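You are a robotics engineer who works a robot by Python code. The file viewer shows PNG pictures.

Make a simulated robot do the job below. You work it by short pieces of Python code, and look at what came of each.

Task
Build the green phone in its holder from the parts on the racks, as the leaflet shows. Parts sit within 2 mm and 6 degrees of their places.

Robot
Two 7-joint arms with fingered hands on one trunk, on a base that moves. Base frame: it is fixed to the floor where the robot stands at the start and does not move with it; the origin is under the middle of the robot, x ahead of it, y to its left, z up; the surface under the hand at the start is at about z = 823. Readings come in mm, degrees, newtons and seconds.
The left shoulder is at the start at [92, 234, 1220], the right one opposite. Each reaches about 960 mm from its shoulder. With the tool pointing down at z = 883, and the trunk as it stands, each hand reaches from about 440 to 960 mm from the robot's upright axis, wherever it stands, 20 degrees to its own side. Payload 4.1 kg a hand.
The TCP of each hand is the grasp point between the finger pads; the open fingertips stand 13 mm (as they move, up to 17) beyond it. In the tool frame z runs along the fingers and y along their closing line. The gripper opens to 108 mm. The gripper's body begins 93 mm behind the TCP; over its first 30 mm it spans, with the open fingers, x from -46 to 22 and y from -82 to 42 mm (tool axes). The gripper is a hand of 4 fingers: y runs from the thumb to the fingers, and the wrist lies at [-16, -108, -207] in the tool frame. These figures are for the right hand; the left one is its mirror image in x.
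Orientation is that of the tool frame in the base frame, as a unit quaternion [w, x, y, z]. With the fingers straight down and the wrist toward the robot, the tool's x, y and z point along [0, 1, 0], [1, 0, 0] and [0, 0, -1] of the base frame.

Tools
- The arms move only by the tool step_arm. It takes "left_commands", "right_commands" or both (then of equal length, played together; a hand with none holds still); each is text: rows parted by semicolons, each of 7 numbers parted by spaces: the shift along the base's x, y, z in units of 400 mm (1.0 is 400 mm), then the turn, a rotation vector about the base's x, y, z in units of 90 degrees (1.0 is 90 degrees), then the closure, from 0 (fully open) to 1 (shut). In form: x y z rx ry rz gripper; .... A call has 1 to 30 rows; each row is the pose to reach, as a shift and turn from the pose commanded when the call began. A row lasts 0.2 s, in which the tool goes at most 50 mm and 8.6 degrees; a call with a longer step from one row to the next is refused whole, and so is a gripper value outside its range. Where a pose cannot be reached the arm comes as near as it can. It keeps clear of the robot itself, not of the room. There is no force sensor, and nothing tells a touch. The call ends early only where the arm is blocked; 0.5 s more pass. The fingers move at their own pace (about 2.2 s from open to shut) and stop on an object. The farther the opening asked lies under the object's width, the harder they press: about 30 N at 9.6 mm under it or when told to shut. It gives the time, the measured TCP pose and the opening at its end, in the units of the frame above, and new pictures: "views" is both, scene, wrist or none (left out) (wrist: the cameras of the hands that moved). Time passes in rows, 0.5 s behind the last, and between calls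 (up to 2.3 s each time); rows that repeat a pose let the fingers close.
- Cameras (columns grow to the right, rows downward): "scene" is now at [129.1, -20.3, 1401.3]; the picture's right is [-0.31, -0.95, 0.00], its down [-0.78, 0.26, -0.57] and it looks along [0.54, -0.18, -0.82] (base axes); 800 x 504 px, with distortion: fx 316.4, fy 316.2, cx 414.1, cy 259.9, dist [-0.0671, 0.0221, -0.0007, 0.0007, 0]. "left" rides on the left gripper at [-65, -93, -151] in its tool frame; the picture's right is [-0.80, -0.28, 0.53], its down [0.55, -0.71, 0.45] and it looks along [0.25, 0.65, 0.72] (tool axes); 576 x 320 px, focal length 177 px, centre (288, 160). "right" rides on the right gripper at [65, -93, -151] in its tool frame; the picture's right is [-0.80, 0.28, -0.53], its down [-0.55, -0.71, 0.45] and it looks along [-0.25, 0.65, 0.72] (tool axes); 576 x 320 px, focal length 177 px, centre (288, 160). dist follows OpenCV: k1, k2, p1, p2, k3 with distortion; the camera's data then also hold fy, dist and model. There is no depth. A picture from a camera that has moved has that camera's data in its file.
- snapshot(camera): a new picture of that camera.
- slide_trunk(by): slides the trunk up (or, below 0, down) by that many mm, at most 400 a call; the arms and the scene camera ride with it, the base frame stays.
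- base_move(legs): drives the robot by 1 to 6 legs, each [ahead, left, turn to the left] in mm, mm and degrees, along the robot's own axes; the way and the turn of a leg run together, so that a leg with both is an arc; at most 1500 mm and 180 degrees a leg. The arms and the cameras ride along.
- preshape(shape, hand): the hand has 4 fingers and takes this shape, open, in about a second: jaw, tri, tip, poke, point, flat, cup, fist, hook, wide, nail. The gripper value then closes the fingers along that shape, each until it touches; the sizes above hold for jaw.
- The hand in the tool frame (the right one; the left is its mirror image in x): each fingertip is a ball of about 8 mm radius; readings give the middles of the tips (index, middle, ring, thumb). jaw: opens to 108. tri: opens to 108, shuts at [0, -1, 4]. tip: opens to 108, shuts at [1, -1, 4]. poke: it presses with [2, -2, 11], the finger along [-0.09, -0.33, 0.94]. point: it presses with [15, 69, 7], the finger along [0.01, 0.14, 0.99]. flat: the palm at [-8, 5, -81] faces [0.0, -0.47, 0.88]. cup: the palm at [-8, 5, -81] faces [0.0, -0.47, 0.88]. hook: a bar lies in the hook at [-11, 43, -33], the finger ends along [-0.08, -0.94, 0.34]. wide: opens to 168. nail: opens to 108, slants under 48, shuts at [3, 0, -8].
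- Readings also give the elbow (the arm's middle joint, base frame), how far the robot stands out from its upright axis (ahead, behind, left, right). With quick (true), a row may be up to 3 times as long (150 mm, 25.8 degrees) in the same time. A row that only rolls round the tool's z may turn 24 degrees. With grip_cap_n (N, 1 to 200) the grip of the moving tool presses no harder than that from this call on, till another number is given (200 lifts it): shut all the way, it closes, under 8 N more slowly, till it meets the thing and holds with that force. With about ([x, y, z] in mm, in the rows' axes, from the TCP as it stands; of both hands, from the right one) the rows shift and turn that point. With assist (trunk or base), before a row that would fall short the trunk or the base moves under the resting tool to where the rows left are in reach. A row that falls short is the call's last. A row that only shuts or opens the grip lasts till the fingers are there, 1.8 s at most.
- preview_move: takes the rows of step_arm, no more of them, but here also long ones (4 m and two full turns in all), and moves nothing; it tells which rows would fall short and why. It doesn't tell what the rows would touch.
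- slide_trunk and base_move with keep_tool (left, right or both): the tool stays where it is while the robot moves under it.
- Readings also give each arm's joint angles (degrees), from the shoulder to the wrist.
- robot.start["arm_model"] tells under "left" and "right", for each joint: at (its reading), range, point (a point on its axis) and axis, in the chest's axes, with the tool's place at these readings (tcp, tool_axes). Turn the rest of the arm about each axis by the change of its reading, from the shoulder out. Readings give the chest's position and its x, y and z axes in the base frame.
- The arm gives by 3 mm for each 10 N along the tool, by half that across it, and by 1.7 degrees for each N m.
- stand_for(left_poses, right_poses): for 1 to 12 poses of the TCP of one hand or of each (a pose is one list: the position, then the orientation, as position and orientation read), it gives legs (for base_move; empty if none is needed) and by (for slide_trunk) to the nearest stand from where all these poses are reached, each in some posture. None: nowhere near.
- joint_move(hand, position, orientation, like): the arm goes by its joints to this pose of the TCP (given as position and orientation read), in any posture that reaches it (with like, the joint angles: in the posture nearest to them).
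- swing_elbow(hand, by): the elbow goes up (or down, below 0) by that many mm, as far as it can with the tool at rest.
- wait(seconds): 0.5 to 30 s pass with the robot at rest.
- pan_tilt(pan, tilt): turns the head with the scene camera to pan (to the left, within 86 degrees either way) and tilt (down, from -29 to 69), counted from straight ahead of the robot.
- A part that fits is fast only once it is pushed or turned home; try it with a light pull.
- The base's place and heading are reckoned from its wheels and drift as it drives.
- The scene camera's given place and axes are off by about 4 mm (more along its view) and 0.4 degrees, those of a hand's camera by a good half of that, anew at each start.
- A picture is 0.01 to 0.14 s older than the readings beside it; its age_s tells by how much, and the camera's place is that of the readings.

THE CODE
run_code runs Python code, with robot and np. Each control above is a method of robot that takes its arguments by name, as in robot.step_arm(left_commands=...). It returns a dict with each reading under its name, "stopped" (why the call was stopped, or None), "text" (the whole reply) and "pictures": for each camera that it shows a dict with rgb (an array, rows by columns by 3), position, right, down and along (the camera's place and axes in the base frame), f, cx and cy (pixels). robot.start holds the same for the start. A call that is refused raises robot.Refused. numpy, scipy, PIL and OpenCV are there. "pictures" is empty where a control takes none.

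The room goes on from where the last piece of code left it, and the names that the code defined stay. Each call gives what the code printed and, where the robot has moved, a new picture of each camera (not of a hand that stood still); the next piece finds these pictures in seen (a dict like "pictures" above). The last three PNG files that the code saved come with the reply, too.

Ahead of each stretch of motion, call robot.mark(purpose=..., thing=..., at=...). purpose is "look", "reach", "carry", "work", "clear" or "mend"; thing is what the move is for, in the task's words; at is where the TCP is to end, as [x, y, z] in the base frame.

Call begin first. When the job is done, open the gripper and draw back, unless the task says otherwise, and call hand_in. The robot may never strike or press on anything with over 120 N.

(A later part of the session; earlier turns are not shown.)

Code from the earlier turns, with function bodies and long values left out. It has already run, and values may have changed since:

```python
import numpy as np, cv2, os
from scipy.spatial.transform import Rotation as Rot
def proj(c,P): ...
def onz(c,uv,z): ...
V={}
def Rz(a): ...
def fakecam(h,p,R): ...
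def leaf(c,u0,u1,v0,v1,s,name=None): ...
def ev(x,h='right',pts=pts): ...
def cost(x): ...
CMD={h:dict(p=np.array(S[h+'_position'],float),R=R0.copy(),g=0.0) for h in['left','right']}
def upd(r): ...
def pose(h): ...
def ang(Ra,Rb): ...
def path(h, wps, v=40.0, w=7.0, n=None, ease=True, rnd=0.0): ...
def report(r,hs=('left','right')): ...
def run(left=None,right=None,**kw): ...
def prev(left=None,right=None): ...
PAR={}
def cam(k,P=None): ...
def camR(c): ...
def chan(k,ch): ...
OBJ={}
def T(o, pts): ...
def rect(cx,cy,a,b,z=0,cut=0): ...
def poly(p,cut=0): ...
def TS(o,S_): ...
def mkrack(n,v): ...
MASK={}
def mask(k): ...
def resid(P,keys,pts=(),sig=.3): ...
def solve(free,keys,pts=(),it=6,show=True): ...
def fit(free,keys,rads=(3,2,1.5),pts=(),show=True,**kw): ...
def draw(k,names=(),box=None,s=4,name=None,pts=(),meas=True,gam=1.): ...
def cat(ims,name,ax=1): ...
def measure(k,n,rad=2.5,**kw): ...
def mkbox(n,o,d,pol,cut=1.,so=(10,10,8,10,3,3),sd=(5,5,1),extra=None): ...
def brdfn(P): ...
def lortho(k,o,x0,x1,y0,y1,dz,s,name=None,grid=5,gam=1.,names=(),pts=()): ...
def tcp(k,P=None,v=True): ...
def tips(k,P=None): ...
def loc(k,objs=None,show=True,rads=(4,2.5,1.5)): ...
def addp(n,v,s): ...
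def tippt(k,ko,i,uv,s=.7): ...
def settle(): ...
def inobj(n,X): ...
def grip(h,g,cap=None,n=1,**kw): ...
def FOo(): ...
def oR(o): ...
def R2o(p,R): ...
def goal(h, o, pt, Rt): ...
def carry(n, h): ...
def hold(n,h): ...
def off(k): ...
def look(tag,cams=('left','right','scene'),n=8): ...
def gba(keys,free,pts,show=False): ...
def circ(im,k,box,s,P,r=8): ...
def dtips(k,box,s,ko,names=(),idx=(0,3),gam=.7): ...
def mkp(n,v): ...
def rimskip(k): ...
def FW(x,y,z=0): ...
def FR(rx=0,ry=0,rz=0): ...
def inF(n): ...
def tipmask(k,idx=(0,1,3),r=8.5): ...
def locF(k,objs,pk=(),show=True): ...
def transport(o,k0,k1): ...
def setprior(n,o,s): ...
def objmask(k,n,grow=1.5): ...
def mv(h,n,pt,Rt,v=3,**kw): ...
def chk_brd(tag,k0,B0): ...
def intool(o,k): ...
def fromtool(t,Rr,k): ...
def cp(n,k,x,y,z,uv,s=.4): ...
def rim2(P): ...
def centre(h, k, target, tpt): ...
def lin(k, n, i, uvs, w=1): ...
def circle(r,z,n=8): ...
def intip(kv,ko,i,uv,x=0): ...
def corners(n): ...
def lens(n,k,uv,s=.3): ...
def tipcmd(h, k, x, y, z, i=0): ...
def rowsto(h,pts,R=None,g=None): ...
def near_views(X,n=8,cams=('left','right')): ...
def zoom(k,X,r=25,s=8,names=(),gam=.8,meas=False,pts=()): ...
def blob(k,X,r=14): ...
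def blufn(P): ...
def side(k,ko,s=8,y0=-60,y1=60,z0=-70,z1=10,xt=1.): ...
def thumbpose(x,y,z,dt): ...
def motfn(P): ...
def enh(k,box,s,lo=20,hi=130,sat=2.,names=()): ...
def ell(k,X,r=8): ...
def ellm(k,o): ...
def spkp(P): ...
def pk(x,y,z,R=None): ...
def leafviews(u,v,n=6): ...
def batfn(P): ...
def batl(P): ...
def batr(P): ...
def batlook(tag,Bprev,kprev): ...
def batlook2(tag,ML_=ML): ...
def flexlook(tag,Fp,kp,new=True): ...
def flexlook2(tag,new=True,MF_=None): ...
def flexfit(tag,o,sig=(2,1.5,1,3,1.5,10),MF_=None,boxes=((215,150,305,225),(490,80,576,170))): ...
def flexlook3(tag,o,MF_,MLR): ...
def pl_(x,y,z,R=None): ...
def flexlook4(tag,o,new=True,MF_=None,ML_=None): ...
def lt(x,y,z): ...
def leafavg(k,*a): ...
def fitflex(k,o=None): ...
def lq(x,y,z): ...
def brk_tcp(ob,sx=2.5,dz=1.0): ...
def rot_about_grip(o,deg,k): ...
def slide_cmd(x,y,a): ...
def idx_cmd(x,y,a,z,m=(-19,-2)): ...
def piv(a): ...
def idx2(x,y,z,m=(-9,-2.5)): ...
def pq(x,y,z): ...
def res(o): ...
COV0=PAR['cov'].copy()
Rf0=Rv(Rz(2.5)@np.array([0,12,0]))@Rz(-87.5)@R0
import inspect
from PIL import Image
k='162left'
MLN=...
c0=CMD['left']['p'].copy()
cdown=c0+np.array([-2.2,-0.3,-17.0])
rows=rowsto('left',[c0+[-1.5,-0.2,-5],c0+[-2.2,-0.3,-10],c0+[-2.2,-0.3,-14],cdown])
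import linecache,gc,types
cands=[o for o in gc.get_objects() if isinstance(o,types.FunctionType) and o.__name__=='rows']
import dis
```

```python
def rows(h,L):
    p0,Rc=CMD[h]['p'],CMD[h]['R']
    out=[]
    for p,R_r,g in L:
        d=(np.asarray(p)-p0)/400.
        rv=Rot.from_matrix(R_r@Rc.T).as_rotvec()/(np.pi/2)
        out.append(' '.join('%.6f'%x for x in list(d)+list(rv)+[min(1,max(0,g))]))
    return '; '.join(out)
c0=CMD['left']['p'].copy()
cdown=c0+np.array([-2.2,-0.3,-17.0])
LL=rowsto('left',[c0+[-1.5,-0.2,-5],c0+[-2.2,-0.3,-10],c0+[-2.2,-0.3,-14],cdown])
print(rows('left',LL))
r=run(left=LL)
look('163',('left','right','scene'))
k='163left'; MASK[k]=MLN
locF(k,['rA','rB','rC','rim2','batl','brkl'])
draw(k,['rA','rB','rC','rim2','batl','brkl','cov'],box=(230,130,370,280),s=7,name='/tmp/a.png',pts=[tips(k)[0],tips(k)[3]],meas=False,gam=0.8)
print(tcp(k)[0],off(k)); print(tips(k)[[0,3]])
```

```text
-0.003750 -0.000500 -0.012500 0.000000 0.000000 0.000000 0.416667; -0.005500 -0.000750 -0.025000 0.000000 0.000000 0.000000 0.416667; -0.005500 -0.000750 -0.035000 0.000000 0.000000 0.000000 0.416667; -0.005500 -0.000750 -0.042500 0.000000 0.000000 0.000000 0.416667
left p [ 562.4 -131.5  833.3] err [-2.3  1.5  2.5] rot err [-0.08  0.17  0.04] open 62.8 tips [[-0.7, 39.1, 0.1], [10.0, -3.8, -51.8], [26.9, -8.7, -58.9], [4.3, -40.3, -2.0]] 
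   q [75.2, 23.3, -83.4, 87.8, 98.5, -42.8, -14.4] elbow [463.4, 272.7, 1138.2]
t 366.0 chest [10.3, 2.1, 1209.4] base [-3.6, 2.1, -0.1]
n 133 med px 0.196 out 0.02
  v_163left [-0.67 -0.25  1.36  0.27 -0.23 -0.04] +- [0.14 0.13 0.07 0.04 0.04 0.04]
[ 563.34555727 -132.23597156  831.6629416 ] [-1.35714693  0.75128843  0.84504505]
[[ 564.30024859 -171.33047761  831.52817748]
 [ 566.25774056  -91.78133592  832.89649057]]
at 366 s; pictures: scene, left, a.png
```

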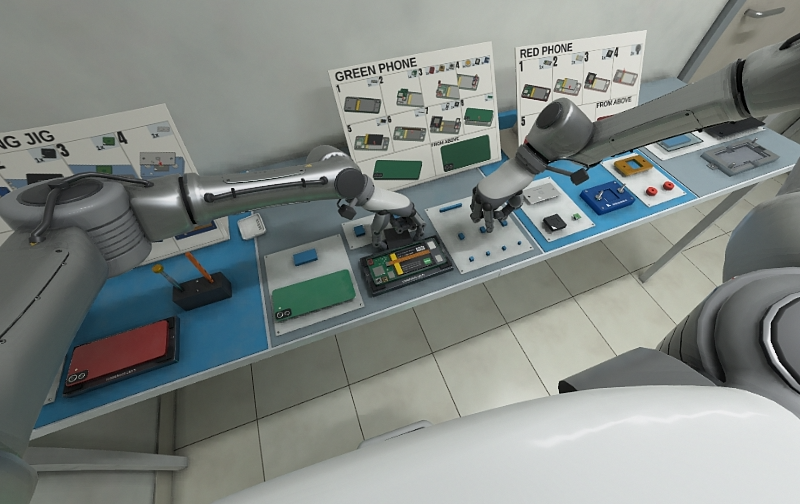

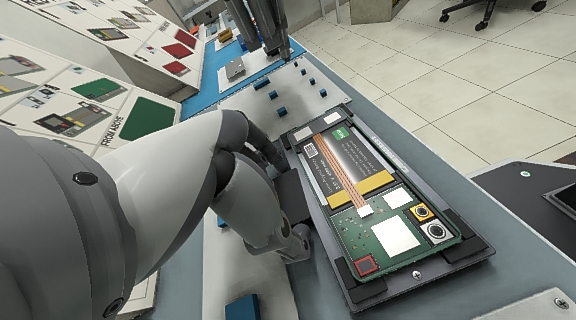

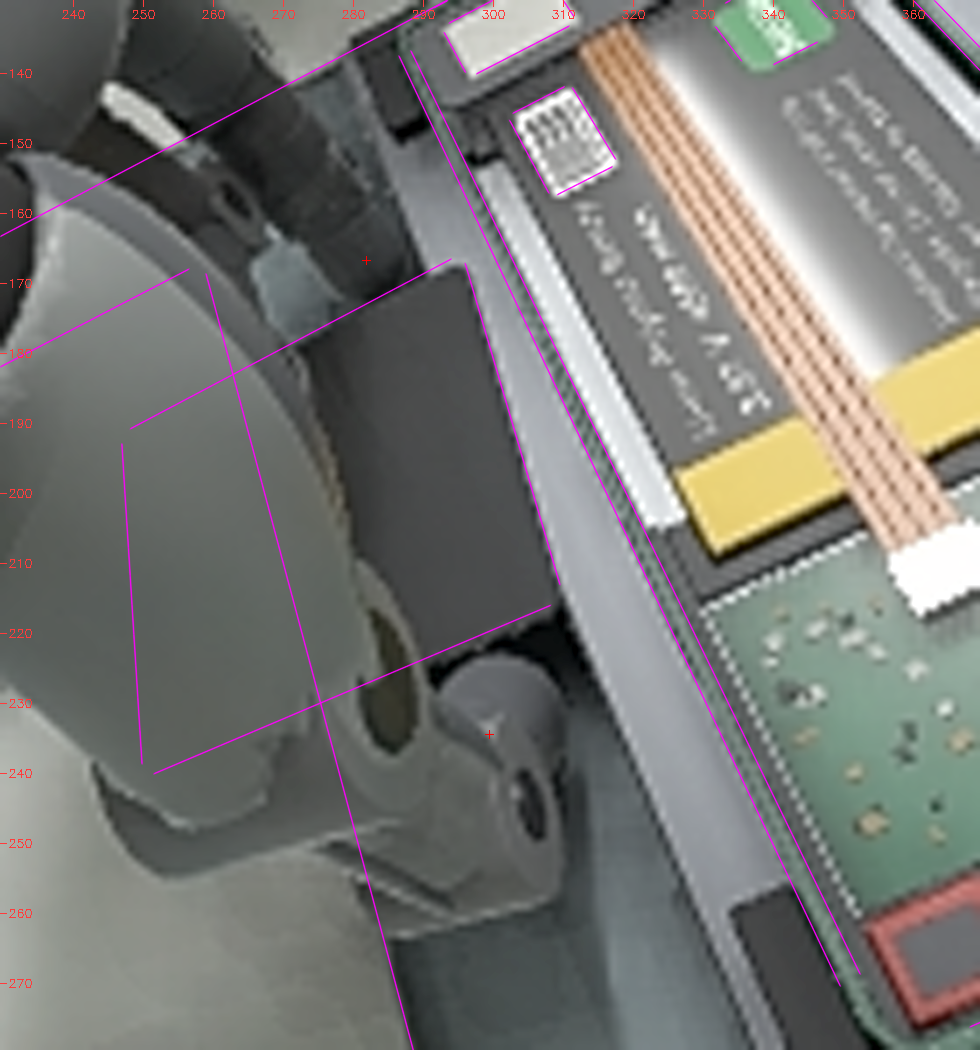

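```python
tz=Rf0[:,2]
LL=[(cdown+tz*d,Rf0,1-o/108) for o,d in ((59,1.0),(55,2.3),(55,3.2),(51,4.2),(51,5.0),(47,5.5),(47,6.0),(47,6.0))]
r=run(left=LL,grip_cap_n=8)
r=robot.wait(seconds=0.5); upd(r); print(r['left_opening'],r['left_fingertips'])
look('164',('left','right','scene'))
k='164left'; MASK[k]=MLN
locF(k,['rA','rB','rC','rim2','batl','brkl'])
draw(k,['rA','rB','rC','rim2','batl','brkl','cov'],box=(230,130,370,280),s=7,name='/tmp/a.png',pts=[tips(k)[0],tips(k)[3]],meas=False,gam=0.8)
print(tcp(k)[0],off(k)); print(tips(k)[[0,3]])
```

```text
left p [ 561.4 -133.7  827.8] err [-2.1 -0.7  2.9] rot err [-0.08  0.06  0.04] open 40.3 tips [[-0.6, 24.8, -5.5], [9.2, -2.9, -63.2], [26.6, -5.1, -70.9], [0.6, -25.9, -7.6]] 
   q [74.7, 23.0, -83.6, 87.6, 98.0, -42.5, -14.5] elbow [461.6, 268.7, 1135.3]
t 368.1 chest [10.4, 2.1, 1209.2] base [-3.6, 2.1, -0.1]
42.6 [[-1.0, 28.8, -8.6], [9.5, -3.3, -59.0], [27.5, -5.8, -67.1], [1.0, -29.2, -8.7]]
n 132 med px 0.215 out 0.02
  v_164left [-2.14  0.19  1.9   0.31 -0.14  0.04] +- [0.14 0.12 0.07 0.03 0.04 0.04]
[ 562.24702678 -132.34704227  825.36662445] [-1.20939459  0.69463161  0.4176135 ]
[[ 564.32136232 -161.12364145  833.85216932]
 [ 563.81451825 -103.09132794  833.79135885]]
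at 369 s; pictures: scene, left, a.png
```

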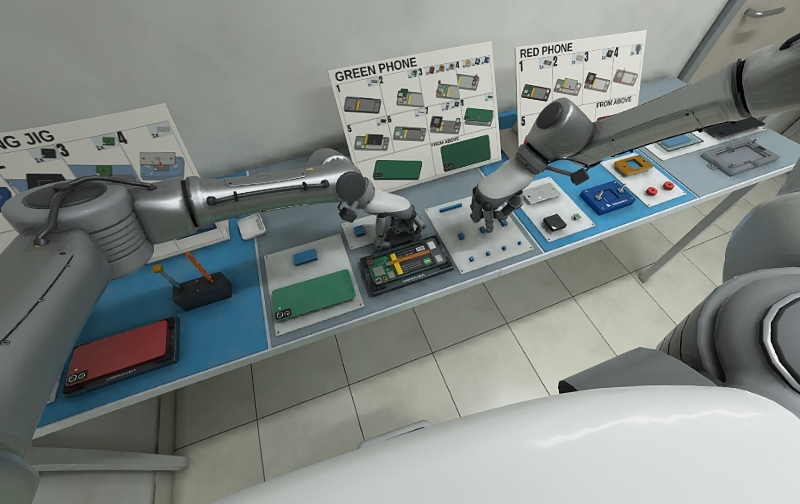

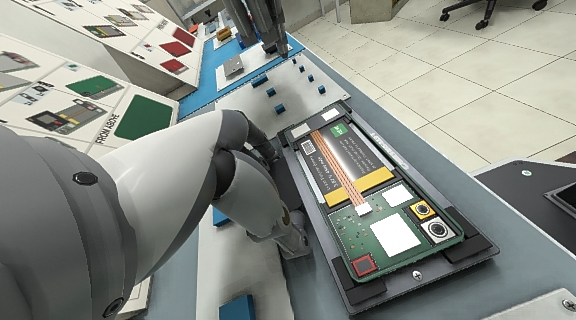

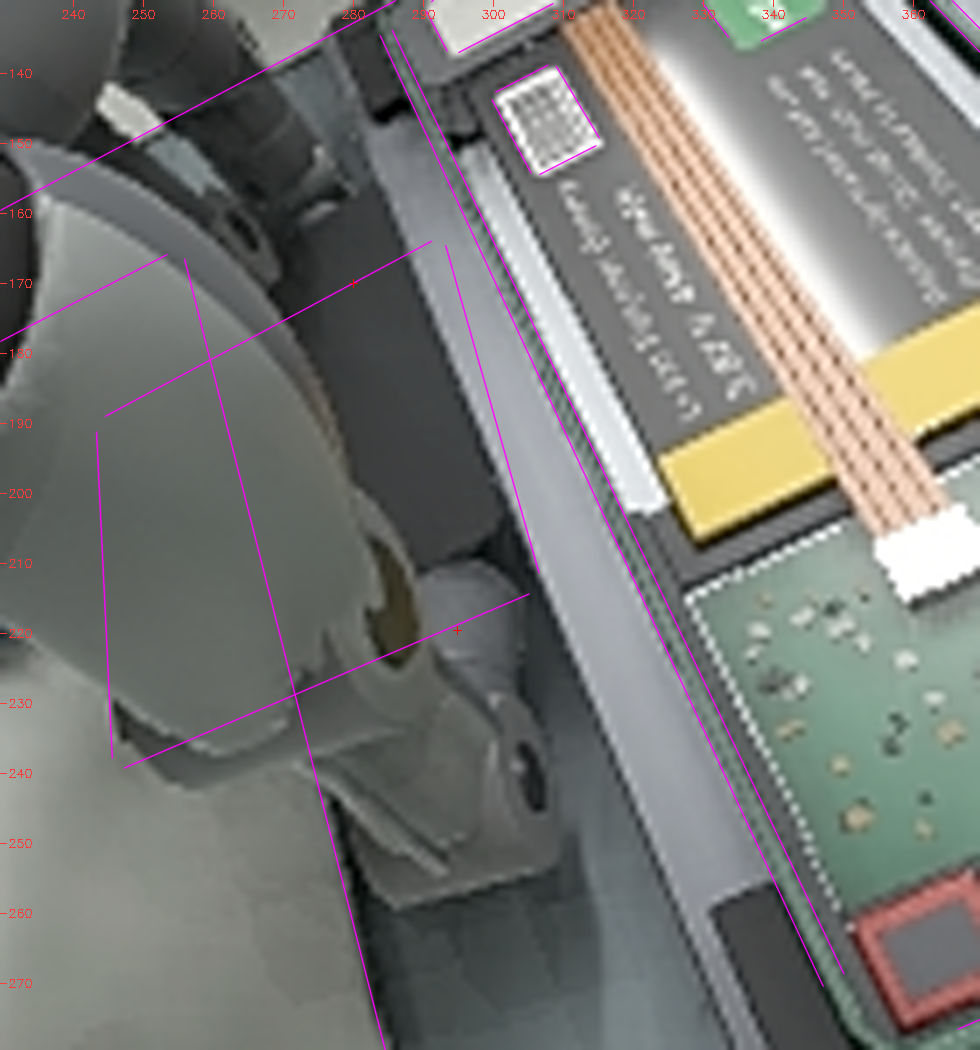

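```python
a=enh('164left',(250,135,325,230),10,lo=20,hi=120,sat=1.5)
print(type(a))
Image.fromarray(np.asarray(a)).save('/tmp/a.png')
X_=np.array([575,-132,835.])
for kk,f,rr in (('164right','/tmp/b.png',38),('164scene','/tmp/c.png',36)):
    u=proj(cam(kk),X_[None])[0]
    b=enh(kk,(int(u[0]-rr),int(u[1]-rr),int(u[0]+rr),int(u[1]+rr)),13,lo=10,hi=170,sat=1.5)
    Image.fromarray(np.asarray(b)).save(f)
```

```text
<class 'numpy.ndarray'>
at 369 s; pictures: a.png, b.png, c.png
```

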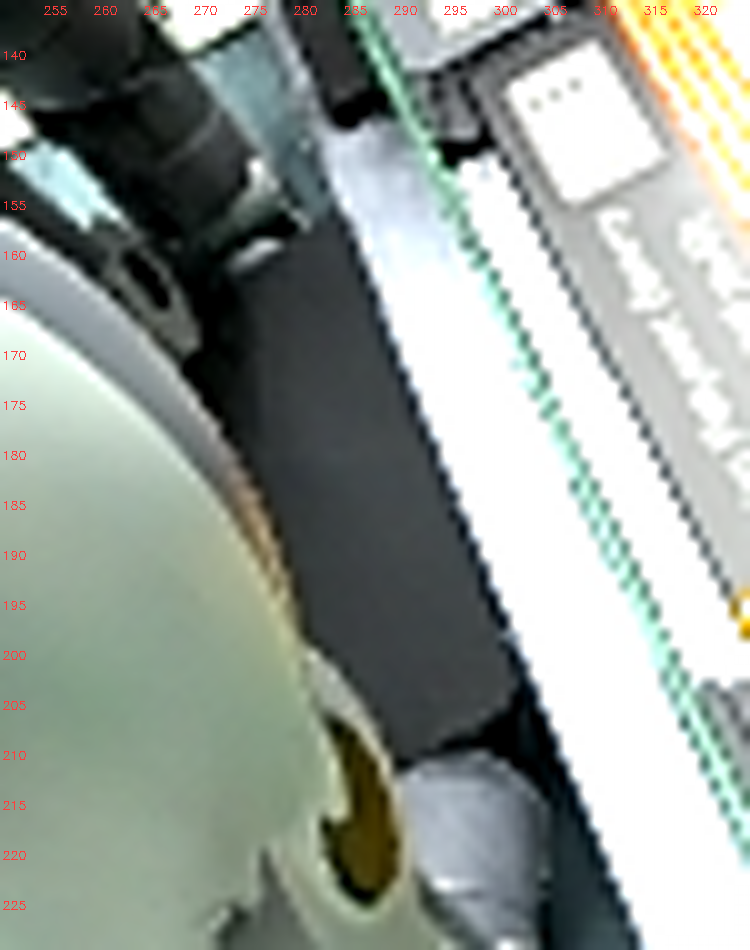

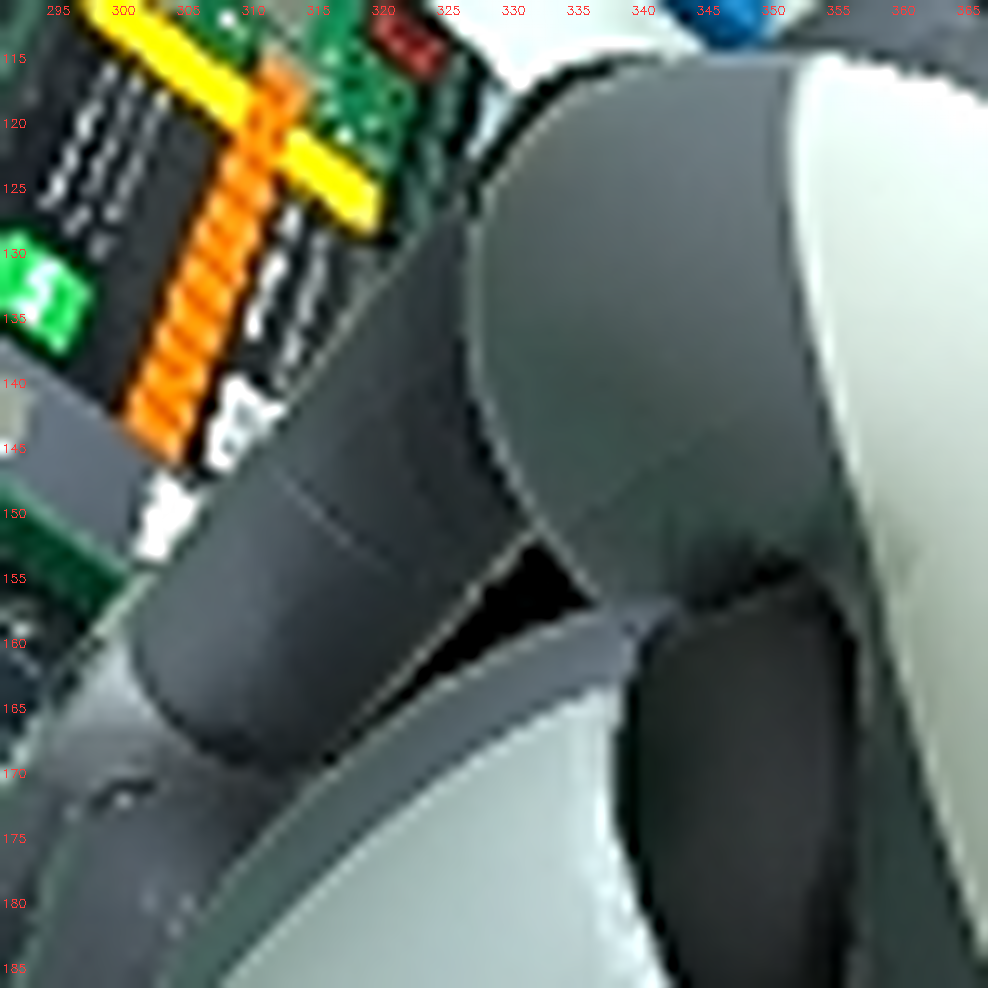

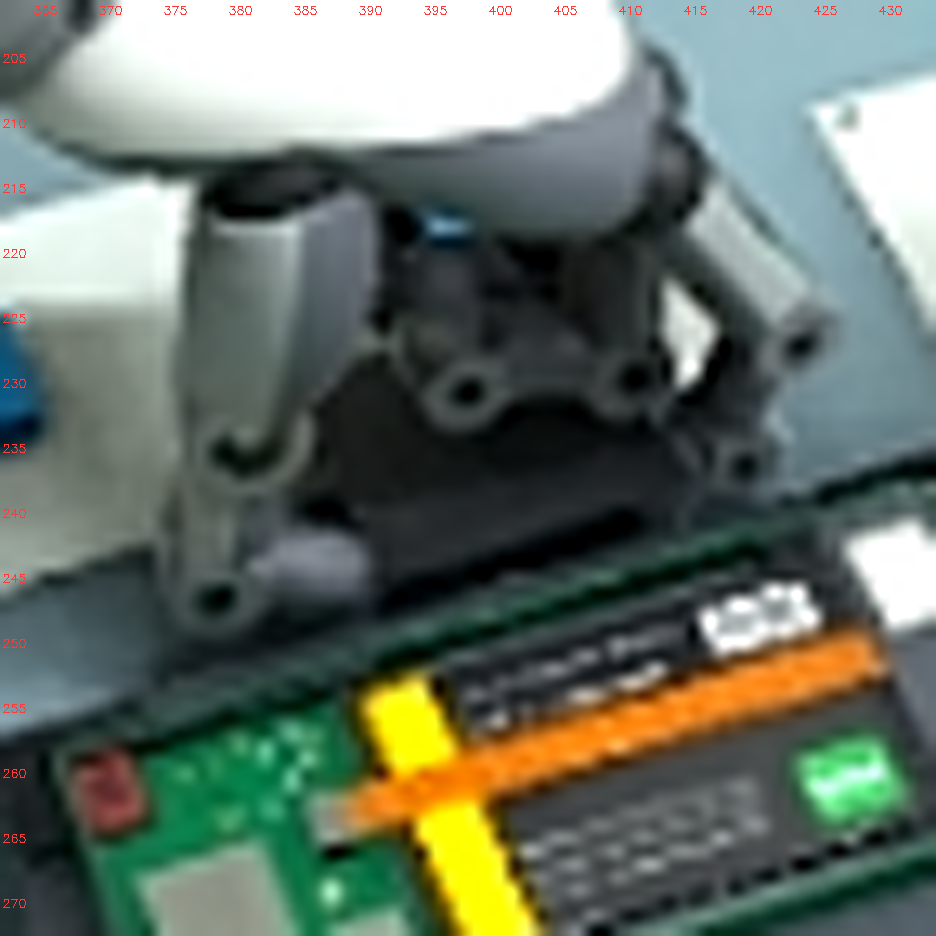

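```python
from scipy.optimize import least_squares
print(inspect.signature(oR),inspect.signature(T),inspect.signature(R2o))
print(OBJ['cov'] if len(str(OBJ['cov']))<1500 else str(OBJ['cov'])[:1500])
print(PAR['cov'],COV0)
# scene view: localise using the frame
ks='164scene'
draw(ks,['rA','rB','rC','rim2','batl','brkl','cov'],box=(340,200,470,300),s=10,name='/tmp/a.png',pts=[tips('164left')[0],tips('164left')[3]],meas=False,gam=0.7)
print([k for k in PAR if 'scene' in k][-5:], cam(ks))
```

```text
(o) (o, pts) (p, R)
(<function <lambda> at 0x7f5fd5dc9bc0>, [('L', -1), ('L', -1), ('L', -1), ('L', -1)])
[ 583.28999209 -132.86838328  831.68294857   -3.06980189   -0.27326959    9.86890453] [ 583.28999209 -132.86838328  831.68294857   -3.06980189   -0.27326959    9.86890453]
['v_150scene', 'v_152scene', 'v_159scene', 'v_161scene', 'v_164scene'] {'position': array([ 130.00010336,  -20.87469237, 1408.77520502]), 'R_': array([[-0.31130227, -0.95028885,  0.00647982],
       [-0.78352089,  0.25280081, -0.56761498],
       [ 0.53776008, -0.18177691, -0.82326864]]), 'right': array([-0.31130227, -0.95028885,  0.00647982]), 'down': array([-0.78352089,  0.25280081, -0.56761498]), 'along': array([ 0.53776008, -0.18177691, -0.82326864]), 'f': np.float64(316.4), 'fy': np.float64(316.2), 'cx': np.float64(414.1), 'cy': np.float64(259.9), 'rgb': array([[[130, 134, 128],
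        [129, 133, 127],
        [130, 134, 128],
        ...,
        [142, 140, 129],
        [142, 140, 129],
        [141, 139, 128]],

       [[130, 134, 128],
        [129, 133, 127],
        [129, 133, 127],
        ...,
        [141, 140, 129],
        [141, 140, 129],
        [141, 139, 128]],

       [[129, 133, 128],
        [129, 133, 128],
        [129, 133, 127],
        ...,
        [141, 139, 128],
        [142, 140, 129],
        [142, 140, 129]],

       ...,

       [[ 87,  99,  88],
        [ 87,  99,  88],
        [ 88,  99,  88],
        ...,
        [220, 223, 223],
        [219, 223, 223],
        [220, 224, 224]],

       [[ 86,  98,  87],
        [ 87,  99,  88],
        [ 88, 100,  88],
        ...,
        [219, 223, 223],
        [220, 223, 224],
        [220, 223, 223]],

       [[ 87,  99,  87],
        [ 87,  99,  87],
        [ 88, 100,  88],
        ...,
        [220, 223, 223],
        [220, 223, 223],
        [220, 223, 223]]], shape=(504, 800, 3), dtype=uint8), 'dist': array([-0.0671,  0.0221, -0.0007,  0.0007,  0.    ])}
at 369 s; pictures: a.png
```

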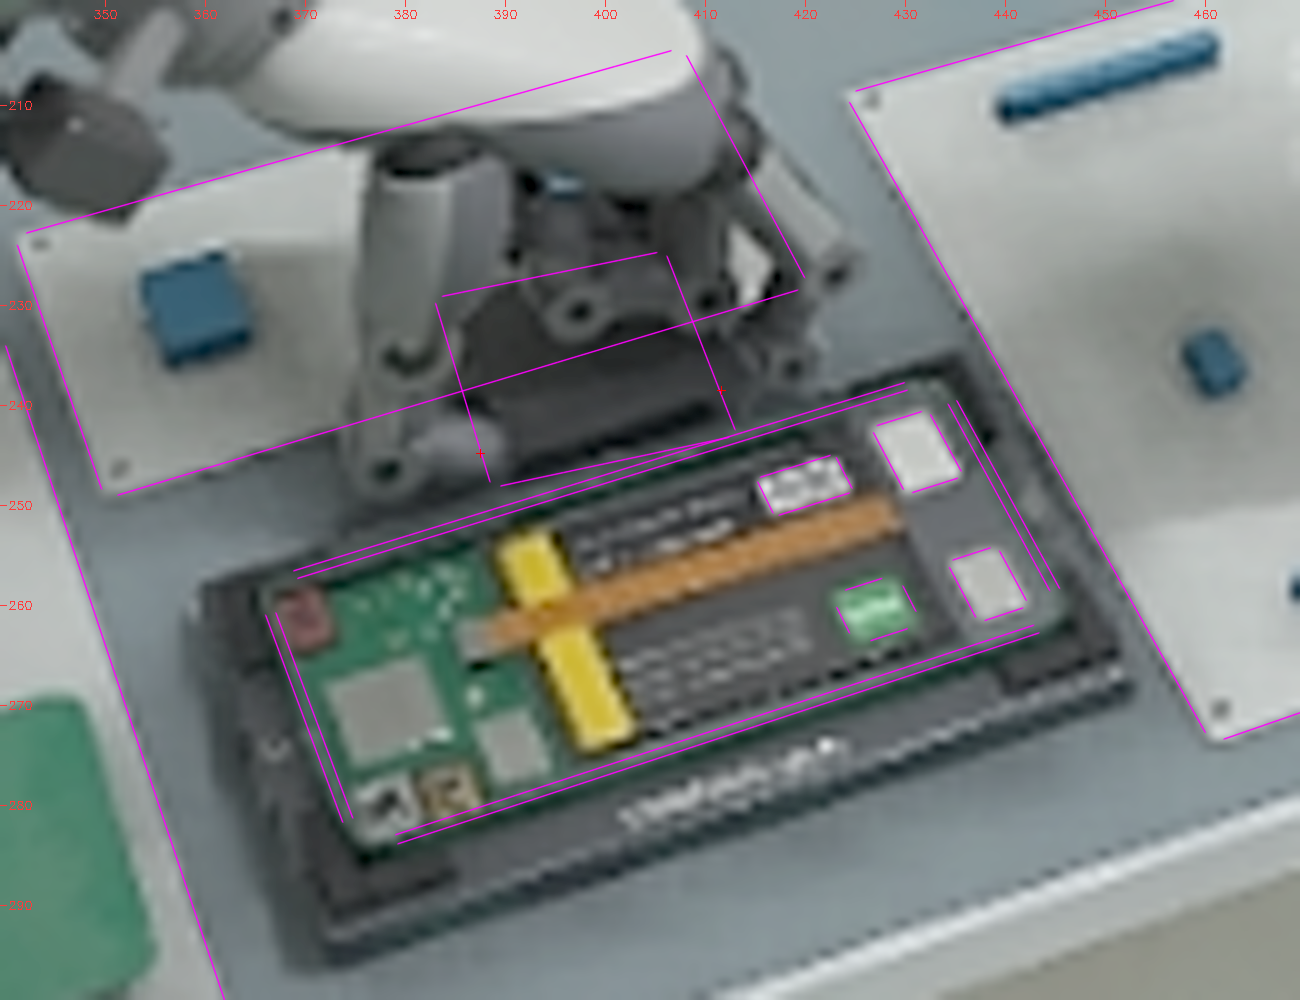

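```python
MSC=[[(330,150),(420,150),(430,215),(428,237),(420,241),(412,232),(388,240),(389,249),(373,252),(372,222),(340,223)],[(465,150),(540,150),(540,240),(465,240)]]
MASK[ks]=MSC
locF(ks,['rA','rB','rC','rim2','batl','brkl'])
hx,hy=68.9/2,57.2/2
def covcorners(o,z=0):
    Rm=oR(o); c=np.array(o[:3])
    # NL, NR, FR, FL  (x=-hx is edge C)
    return np.array([c+Rm@np.array([sx*hx,sy*hy,z]) for sx,sy in ((-1,1),(-1,-1),(1,-1),(1,1))])
print(covcorners(COV0))
def fitcov(obs,o0,extra=None,show=True):
    cams={k:cam(k) for k in set(o[0] for o in obs)}
    def res(x):
        cs=covcorners(x); out=[]
        for k,(i,j),uv in obs:
            a,b=proj(cams[k],cs[[i,j]]); d=(b-a)/np.linalg.norm(b-a)
            for u in uv: out.append(((u[0]-a[0])*d[1]-(u[1]-a[1])*d[0])/0.4)
        out+=list((x-o0)/np.array([30,30,30,30,30,30]))
        if extra: out+=list(extra(x))
        return np.array(out)
    s=least_squares(res,o0)
    J=s.jac; sd=np.sqrt(np.diag(np.linalg.inv(J.T@J)))
    if show: print(s.x.round(2),'+-',sd.round(2),'rms',np.sqrt(np.mean(s.fun**2)).round(2)); print(covcorners(s.x).round(1))
    return s.x
obs=[('164left',(1,2),[(273,161.7),(281.5,156.5)]),('164left',(0,1),[(284.3,158),(301.6,199)]),('164left',(0,3),[(300,205),(290,210.3)]),
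     ('164scene',(0,1),[(392,244.7),(410,239.0)])]
onplate=lambda x:[(covcorners(x,-1.44)[2:,2].min()-824.3)/0.3]
COV1=fitcov(obs,np.array(COV0),onplate)
PAR['cov']=COV1.copy()
a=draw('164left',['cov','rim2'],box=(230,130,330,240),s=8,pts=[tips('164left')[0],tips('164left')[3]],meas=False,gam=0.7)
b=draw(ks,['cov','rim2','rB'],box=(365,205,435,260),s=16,pts=[tips('164left')[0],tips('164left')[3]],meas=False,gam=0.6)
cat([a,b],'/tmp/a.png',1)
```

```text
n 107 med px 0.099 out 0.0
  v_164scene [ 0.16  0.31  0.06 -0.02  0.01 -0.02] +- [0.52 0.52 0.35 0.04 0.04 0.03]
[[ 550.91910724 -102.47743974  837.45173216]
 [ 547.87934142 -159.59596677  837.72319691]
 [ 615.66087695 -163.25932683  825.91416499]
 [ 618.70064276 -106.1407998   825.64270023]]
[ 584.38 -136.6   837.68    2.2    -3.46   17.32] +- [0.55 0.71 0.51 0.68 0.89 1.27] rms 0.83
[[ 550.2 -109.   846.2]
 [ 552.9 -166.1  849.6]
 [ 618.6 -164.2  829.1]
 [ 615.9 -107.1  825.7]]
at 369 s; pictures: a.png
```

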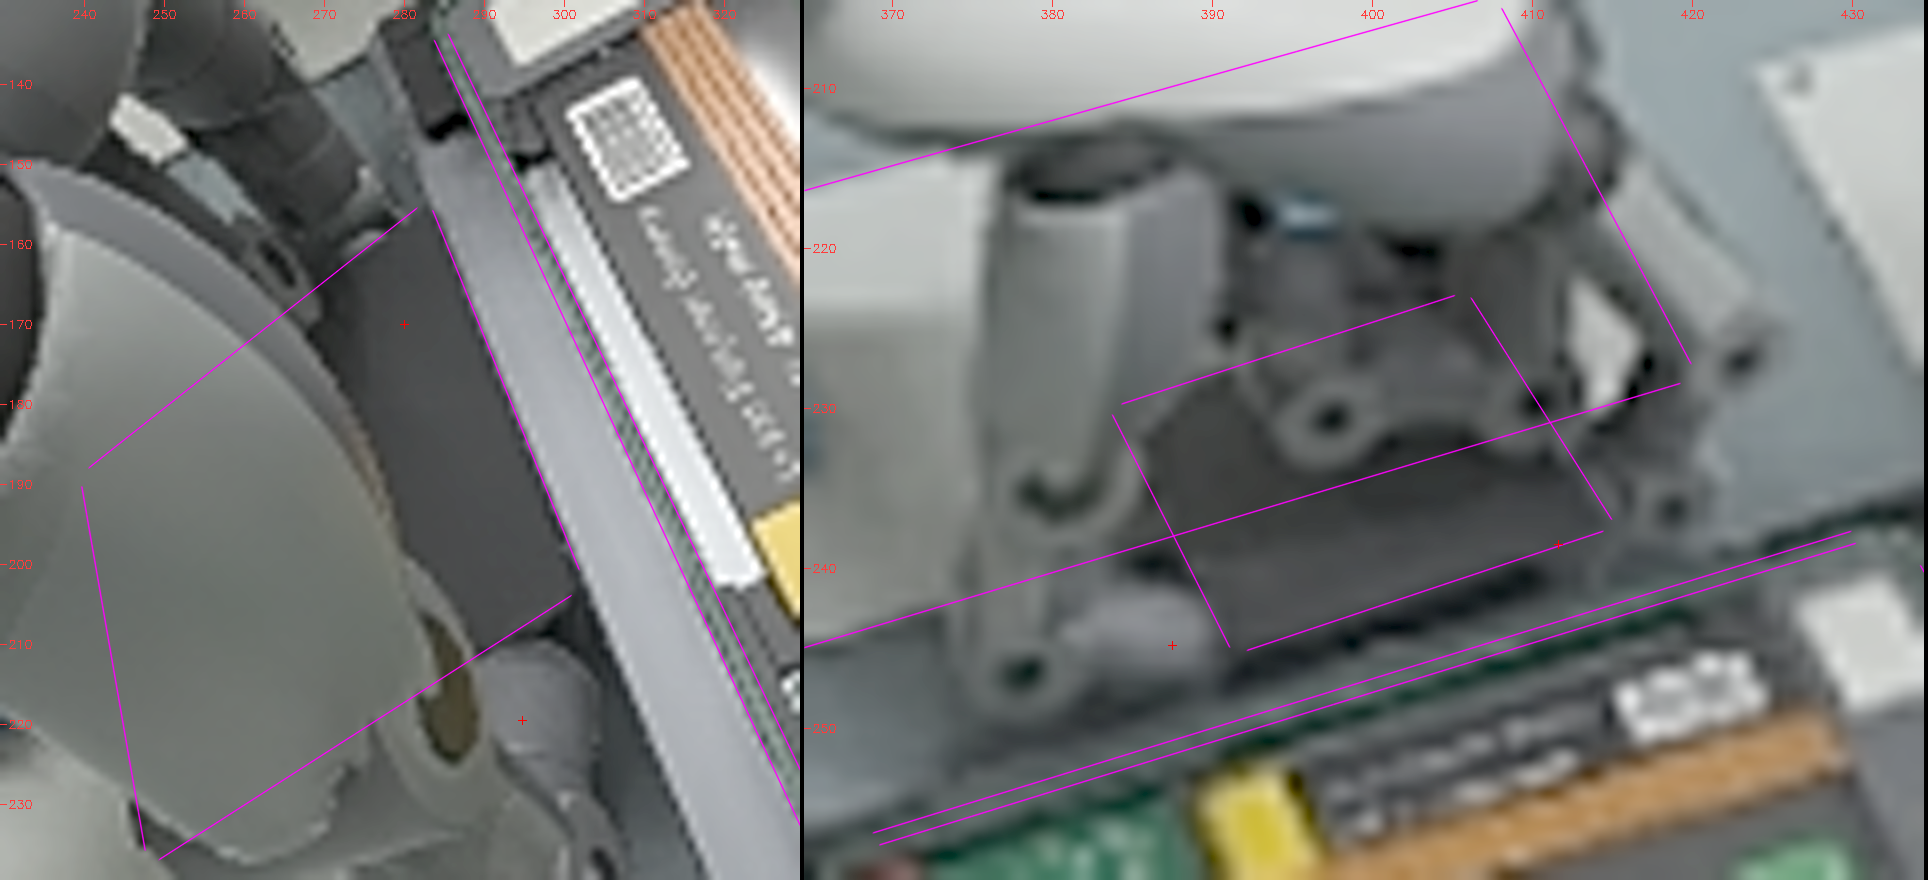

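```python
look('165',('left','scene'))
d=np.abs(V['165left']['avg'].astype(float)-V['164left']['avg'].astype(float)).mean(2)
print(d[140:260,240:320].max(),d[140:260,240:320].mean())
p,Rr=tcp('164left'); cs_=cam(ks)
def ray(c,uv):
    a=onz(c,np.array([uv],float),900.) if False else None
def toolpt(c,uv,xt):
    A=np.ravel(onz(c,uv,800.)); B=np.ravel(onz(c,uv,900.))
    a=Rr.T@(A-p); b=Rr.T@(B-p); t=(xt-a[0])/(b[0]-a[0]); return a+(b-a)*t
for nm,uv,xt in (('mid j1',(397.5,230.5),3),('mid j1 bottom',(397.5,233.7),3),('mid j2',(409.8,229.8),3),('idx dip',(418.8,236.3),-8),('idx pip',(423,227),-8),('thumb ip',(378.2,246.6),-8),('thumb mp',(380,235),-10)):
    print(nm,toolpt(cs_,np.array(uv),xt).round(1))
print(intool(COV1,'164left'))
print((Rr.T@(covcorners(COV1)-p).T).T.round(1))
b=draw('165left',['cov','rim2'],box=(230,130,330,260),s=8,pts=[],meas=False,gam=0.7,name='/tmp/a.png')
```

```text
8.583333333333334 3.1916970486111107
Traceback (most recent call last):
  File "code283", line 11, in <module>
    print(nm,toolpt(cs_,np.array(uv),xt).round(1))
             ~~~~~~^^^^^^^^^^^^^^^^^^^^^
  File "code283", line 8, in toolpt
    A=np.ravel(onz(c,uv,800.)); B=np.ravel(onz(c,uv,900.))
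               ~~~^^^^^^^^^^^
  File "code2", line 24, in onz
    D=ray(c,uv); t=(z-c['position'][2])/D[:,2]; return c['position']+D*t[:,None]
                                        ~^^^^^
TypeError: 'NoneType' object is not subscriptable
at 369 s; pictures: none, as the robot has not moved
```

```python
import cv2
def ray(c,uv):
    uv=np.atleast_2d(np.asarray(uv,float))
    fy=c.get('fy',c['f'])
    K=np.array([[c['f'],0,c['cx']],[0,fy,c['cy']],[0,0,1]],float)
    dist=c.get('dist',None)
    if dist is not None:
        n=cv2.undistortPointsIter(uv.reshape(-1,1,2),K,np.asarray(dist,float),None,None,(3,50,1e-9)).reshape(-1,2)
    else: n=(uv-[c['cx'],c['cy']])/[c['f'],fy]
    D=n[:,:1]*c['right']+n[:,1:]*c['down']+c['along']
    return D/np.linalg.norm(D,axis=1)[:,None]
for kk in ('164scene','164left'):
    Xt=np.array([[560,-130,840.],[450,60,840.]]); print(onz(cam(kk),proj(cam(kk),Xt),840.)-Xt)
FUN={n for n,v in globals().items() if isinstance(v,types.FunctionType)}
print(sorted(FUN))
p,Rr=tcp('164left'); cs_=cam(ks)
def toolpt_(c,uv,xt):
    A=np.ravel(onz(c,uv,800.)); B=np.ravel(onz(c,uv,900.))
    a=Rr.T@(A-p); b=Rr.T@(B-p); t=(xt-a[0])/(b[0]-a[0]); return a+(b-a)*t
for nm,uv,xt in (('mid j1',(397.5,230.5),3),('mid j1 bottom',(397.5,233.7),3),('mid j2',(409.8,229.8),3),('idx dip',(418.8,236.3),-8),('idx pip',(423,227),-8),('thumb ip',(378.2,246.6),-8),('thumb mp',(380,235),-10)):
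    print(nm,toolpt_(cs_,np.array(uv),xt).round(1))
print((Rr.T@(covcorners(COV1)-p).T).T.round(1))
```

```text
[[-0. -0.  0.]
 [ 0. -0.  0.]]
[[ 0.  0.  0.]
 [ 0. -0.  0.]]
['FOo', 'FR', 'FW', 'R2o', 'R2q', 'Rv', 'Rz', 'T', 'TS', '_addp', '_camR', '_look', '_measure', 'addp', 'ang', 'batfn', 'batl', 'batlook', 'batlook2', 'batr', 'blob', 'blufn', 'brdfn', 'brk_tcp', 'cam', 'camR', 'carry', 'cat', 'centre', 'chan', 'chk_brd', 'circ', 'circle', 'corners', 'cost', 'covcorners', 'cp', 'crop', 'draw', 'dtips', 'ell', 'ellm', 'enh', 'ev', 'fakecam', 'fit', 'fitcov', 'fitflex', 'flexfit', 'flexlook', 'flexlook2', 'flexlook3', 'flexlook4', 'fromtool', 'gaussian_filter1d', 'gba', 'goal', 'grip', 'hold', 'idx2', 'idx_cmd', 'inF', 'inobj', 'intip', 'intool', 'leaf', 'leafavg', 'leafviews', 'least_squares', 'lens', 'lin', 'loc', 'locF', 'look', 'lortho', 'lq', 'lt', 'map_coordinates', 'mask', 'measure', 'minimize', 'mkbox', 'mkp', 'mkrack', 'motfn', 'mv', 'near_views', 'oR', 'objmask', 'off', 'onplate', 'onz', 'ortho', 'path', 'piv', 'pk', 'pl_', 'poly', 'pose', 'pq', 'prev', 'proj', 'q2R', 'ray', 'rect', 'report', 'res', 'resid', 'rim2', 'rimskip', 'rot_about_grip', 'rows', 'rowsto', 'run', 'setprior', 'settle', 'side', 'slide_cmd', 'snap', 'solve', 'spkp', 'tcp', 'thumbpose', 'tipcmd', 'tipmask', 'tippt', 'tips', 'toolpt', 'transport', 'tri', 'upd', 'zoom']
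mid j1 [  3.   -1.2 -39.6]
mid j1 bottom [  3.   -2.1 -30.6]
mid j2 [  3.   27.5 -31.9]
idx dip [ -8.   44.3 -15.2]
idx pip [ -8.   55.8 -38.4]
thumb ip [ -8.  -52.3 -19.1]
thumb mp [-10.  -44.1 -51.1]
[[-15.2 -23.9 -17.9]
 [-15.7  33.2 -21.6]
 [ 52.9  34.2 -15.4]
 [ 53.4 -22.9 -11.8]]
at 369 s; pictures: none, as the robot has not moved
```

```python
c1=CMD['left']['p'].copy(); ty=Rf0[:,1]
LL=[(c1+ty*dy+np.array([0,0,dz]),Rf0,1-o/108) for o,dy,dz in ((38,2.3,0),(34,4.3,0),(30,6.3,0),(25,8.6,0),(25,8.6,0))]
r=run(left=LL,grip_cap_n=8)
look('166',('left','scene'))
k='166left'; MASK[k]=MLN; ks='166scene'; MASK[ks]=MSC
locF(k,['rA','rB','rC','rim2','batl','brkl']); locF(ks,['rA','rB','rC','rim2','batl','brkl'])
tp=tips(k)[[0,3]]; print(tcp(k)[0],off(k)); print(tp)
a=draw(k,['cov','rim2'],box=(230,130,330,240),s=8,pts=list(tp),meas=False,gam=0.7)
b=draw(ks,['cov','rim2','rB'],box=(365,205,435,260),s=16,pts=list(tp),meas=False,gam=0.6)
cat([a,b],'/tmp/a.png',1)
```

```text
left p [ 561.7 -142.8  825.3] err [-2.1 -1.2  0.4] rot err [-0.08  0.06  0.04] open 35.9 tips [[-0.2, 24.3, -8.4], [8.6, -3.7, -60.0], [26.6, -5.2, -69.6], [0.9, -25.7, -9.6]] 
   q [74.8, 21.7, -83.4, 86.2, 98.0, -42.7, -14.5] elbow [464.3, 264.0, 1130.4]
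t 369.8 chest [10.4, 2.0, 1209.3] base [-3.6, 2.1, -0.1]
n 133 med px 0.165 out 0.06
  v_166left [-2.24 -0.06 -0.15  0.4  -0.31  0.04] +- [0.14 0.12 0.06 0.03 0.04 0.04]
n 106 med px 0.103 out 0.0
  v_166scene [ 0.16  0.3  -0.   -0.02  0.01 -0.02] +- [0.52 0.52 0.35 0.04 0.04 0.03]
[ 563.42042928 -140.75903554  824.75923784] [-0.41111882  0.87445304 -0.18977311]
[[ 566.06464708 -165.00561167  832.895678  ]
 [ 565.21056314 -115.00026082  834.07271977]]
at 370 s; pictures: scene, left, a.png
```

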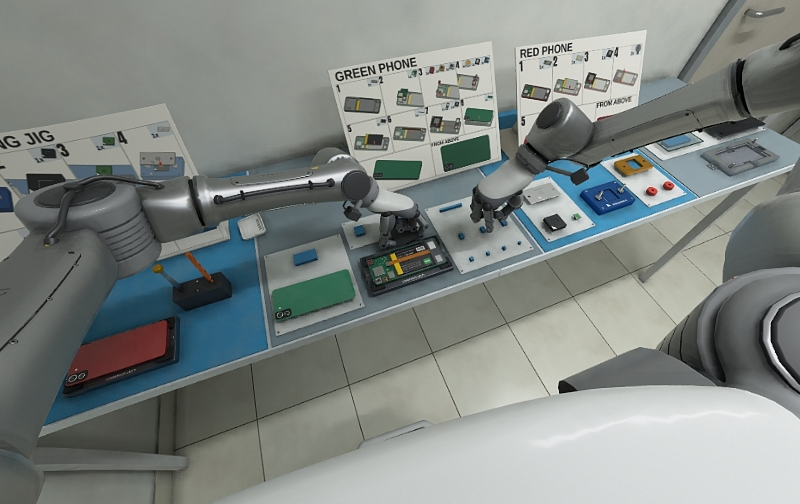

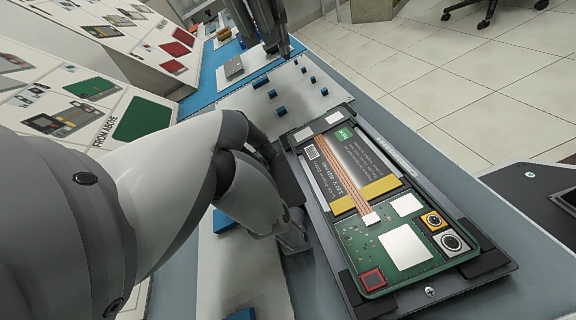

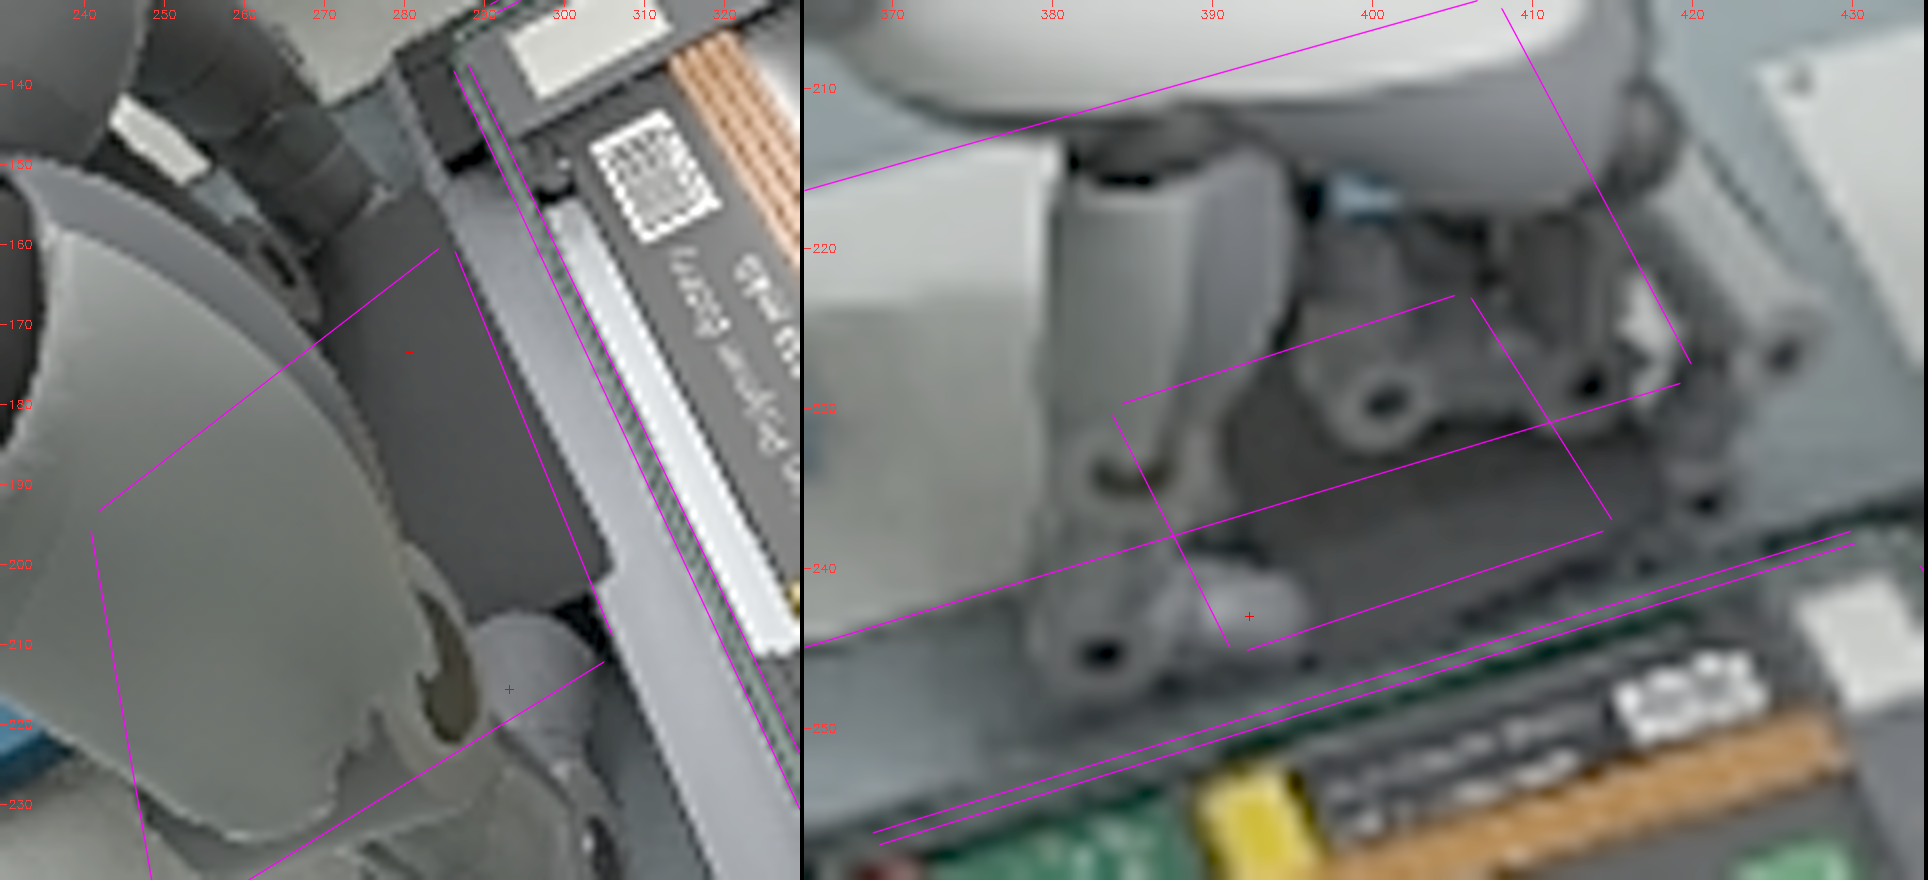

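```python
look('167',('left','scene'))
k='167left'; MASK[k]=MLN; ks='167scene'; MASK[ks]=MSC
locF(k,['rA','rB','rC','rim2','batl','brkl']); locF(ks,['rA','rB','rC','rim2','batl','brkl'])
a=enh(k,(255,140,320,225),11,lo=25,hi=130,sat=1.5)
b=enh(ks,(375,215,432,255),22,lo=15,hi=130,sat=1.5)
cat([a,b],'/tmp/a.png',1)
```

```text
n 132 med px 0.151 out 0.06
  v_167left [-2.25 -0.06 -0.15  0.4  -0.31  0.04] +- [0.14 0.12 0.06 0.03 0.04 0.04]
n 106 med px 0.102 out 0.0
  v_167scene [ 0.16  0.3   0.01 -0.02  0.01 -0.02] +- [0.52 0.52 0.35 0.04 0.04 0.03]
at 370 s; pictures: a.png
```

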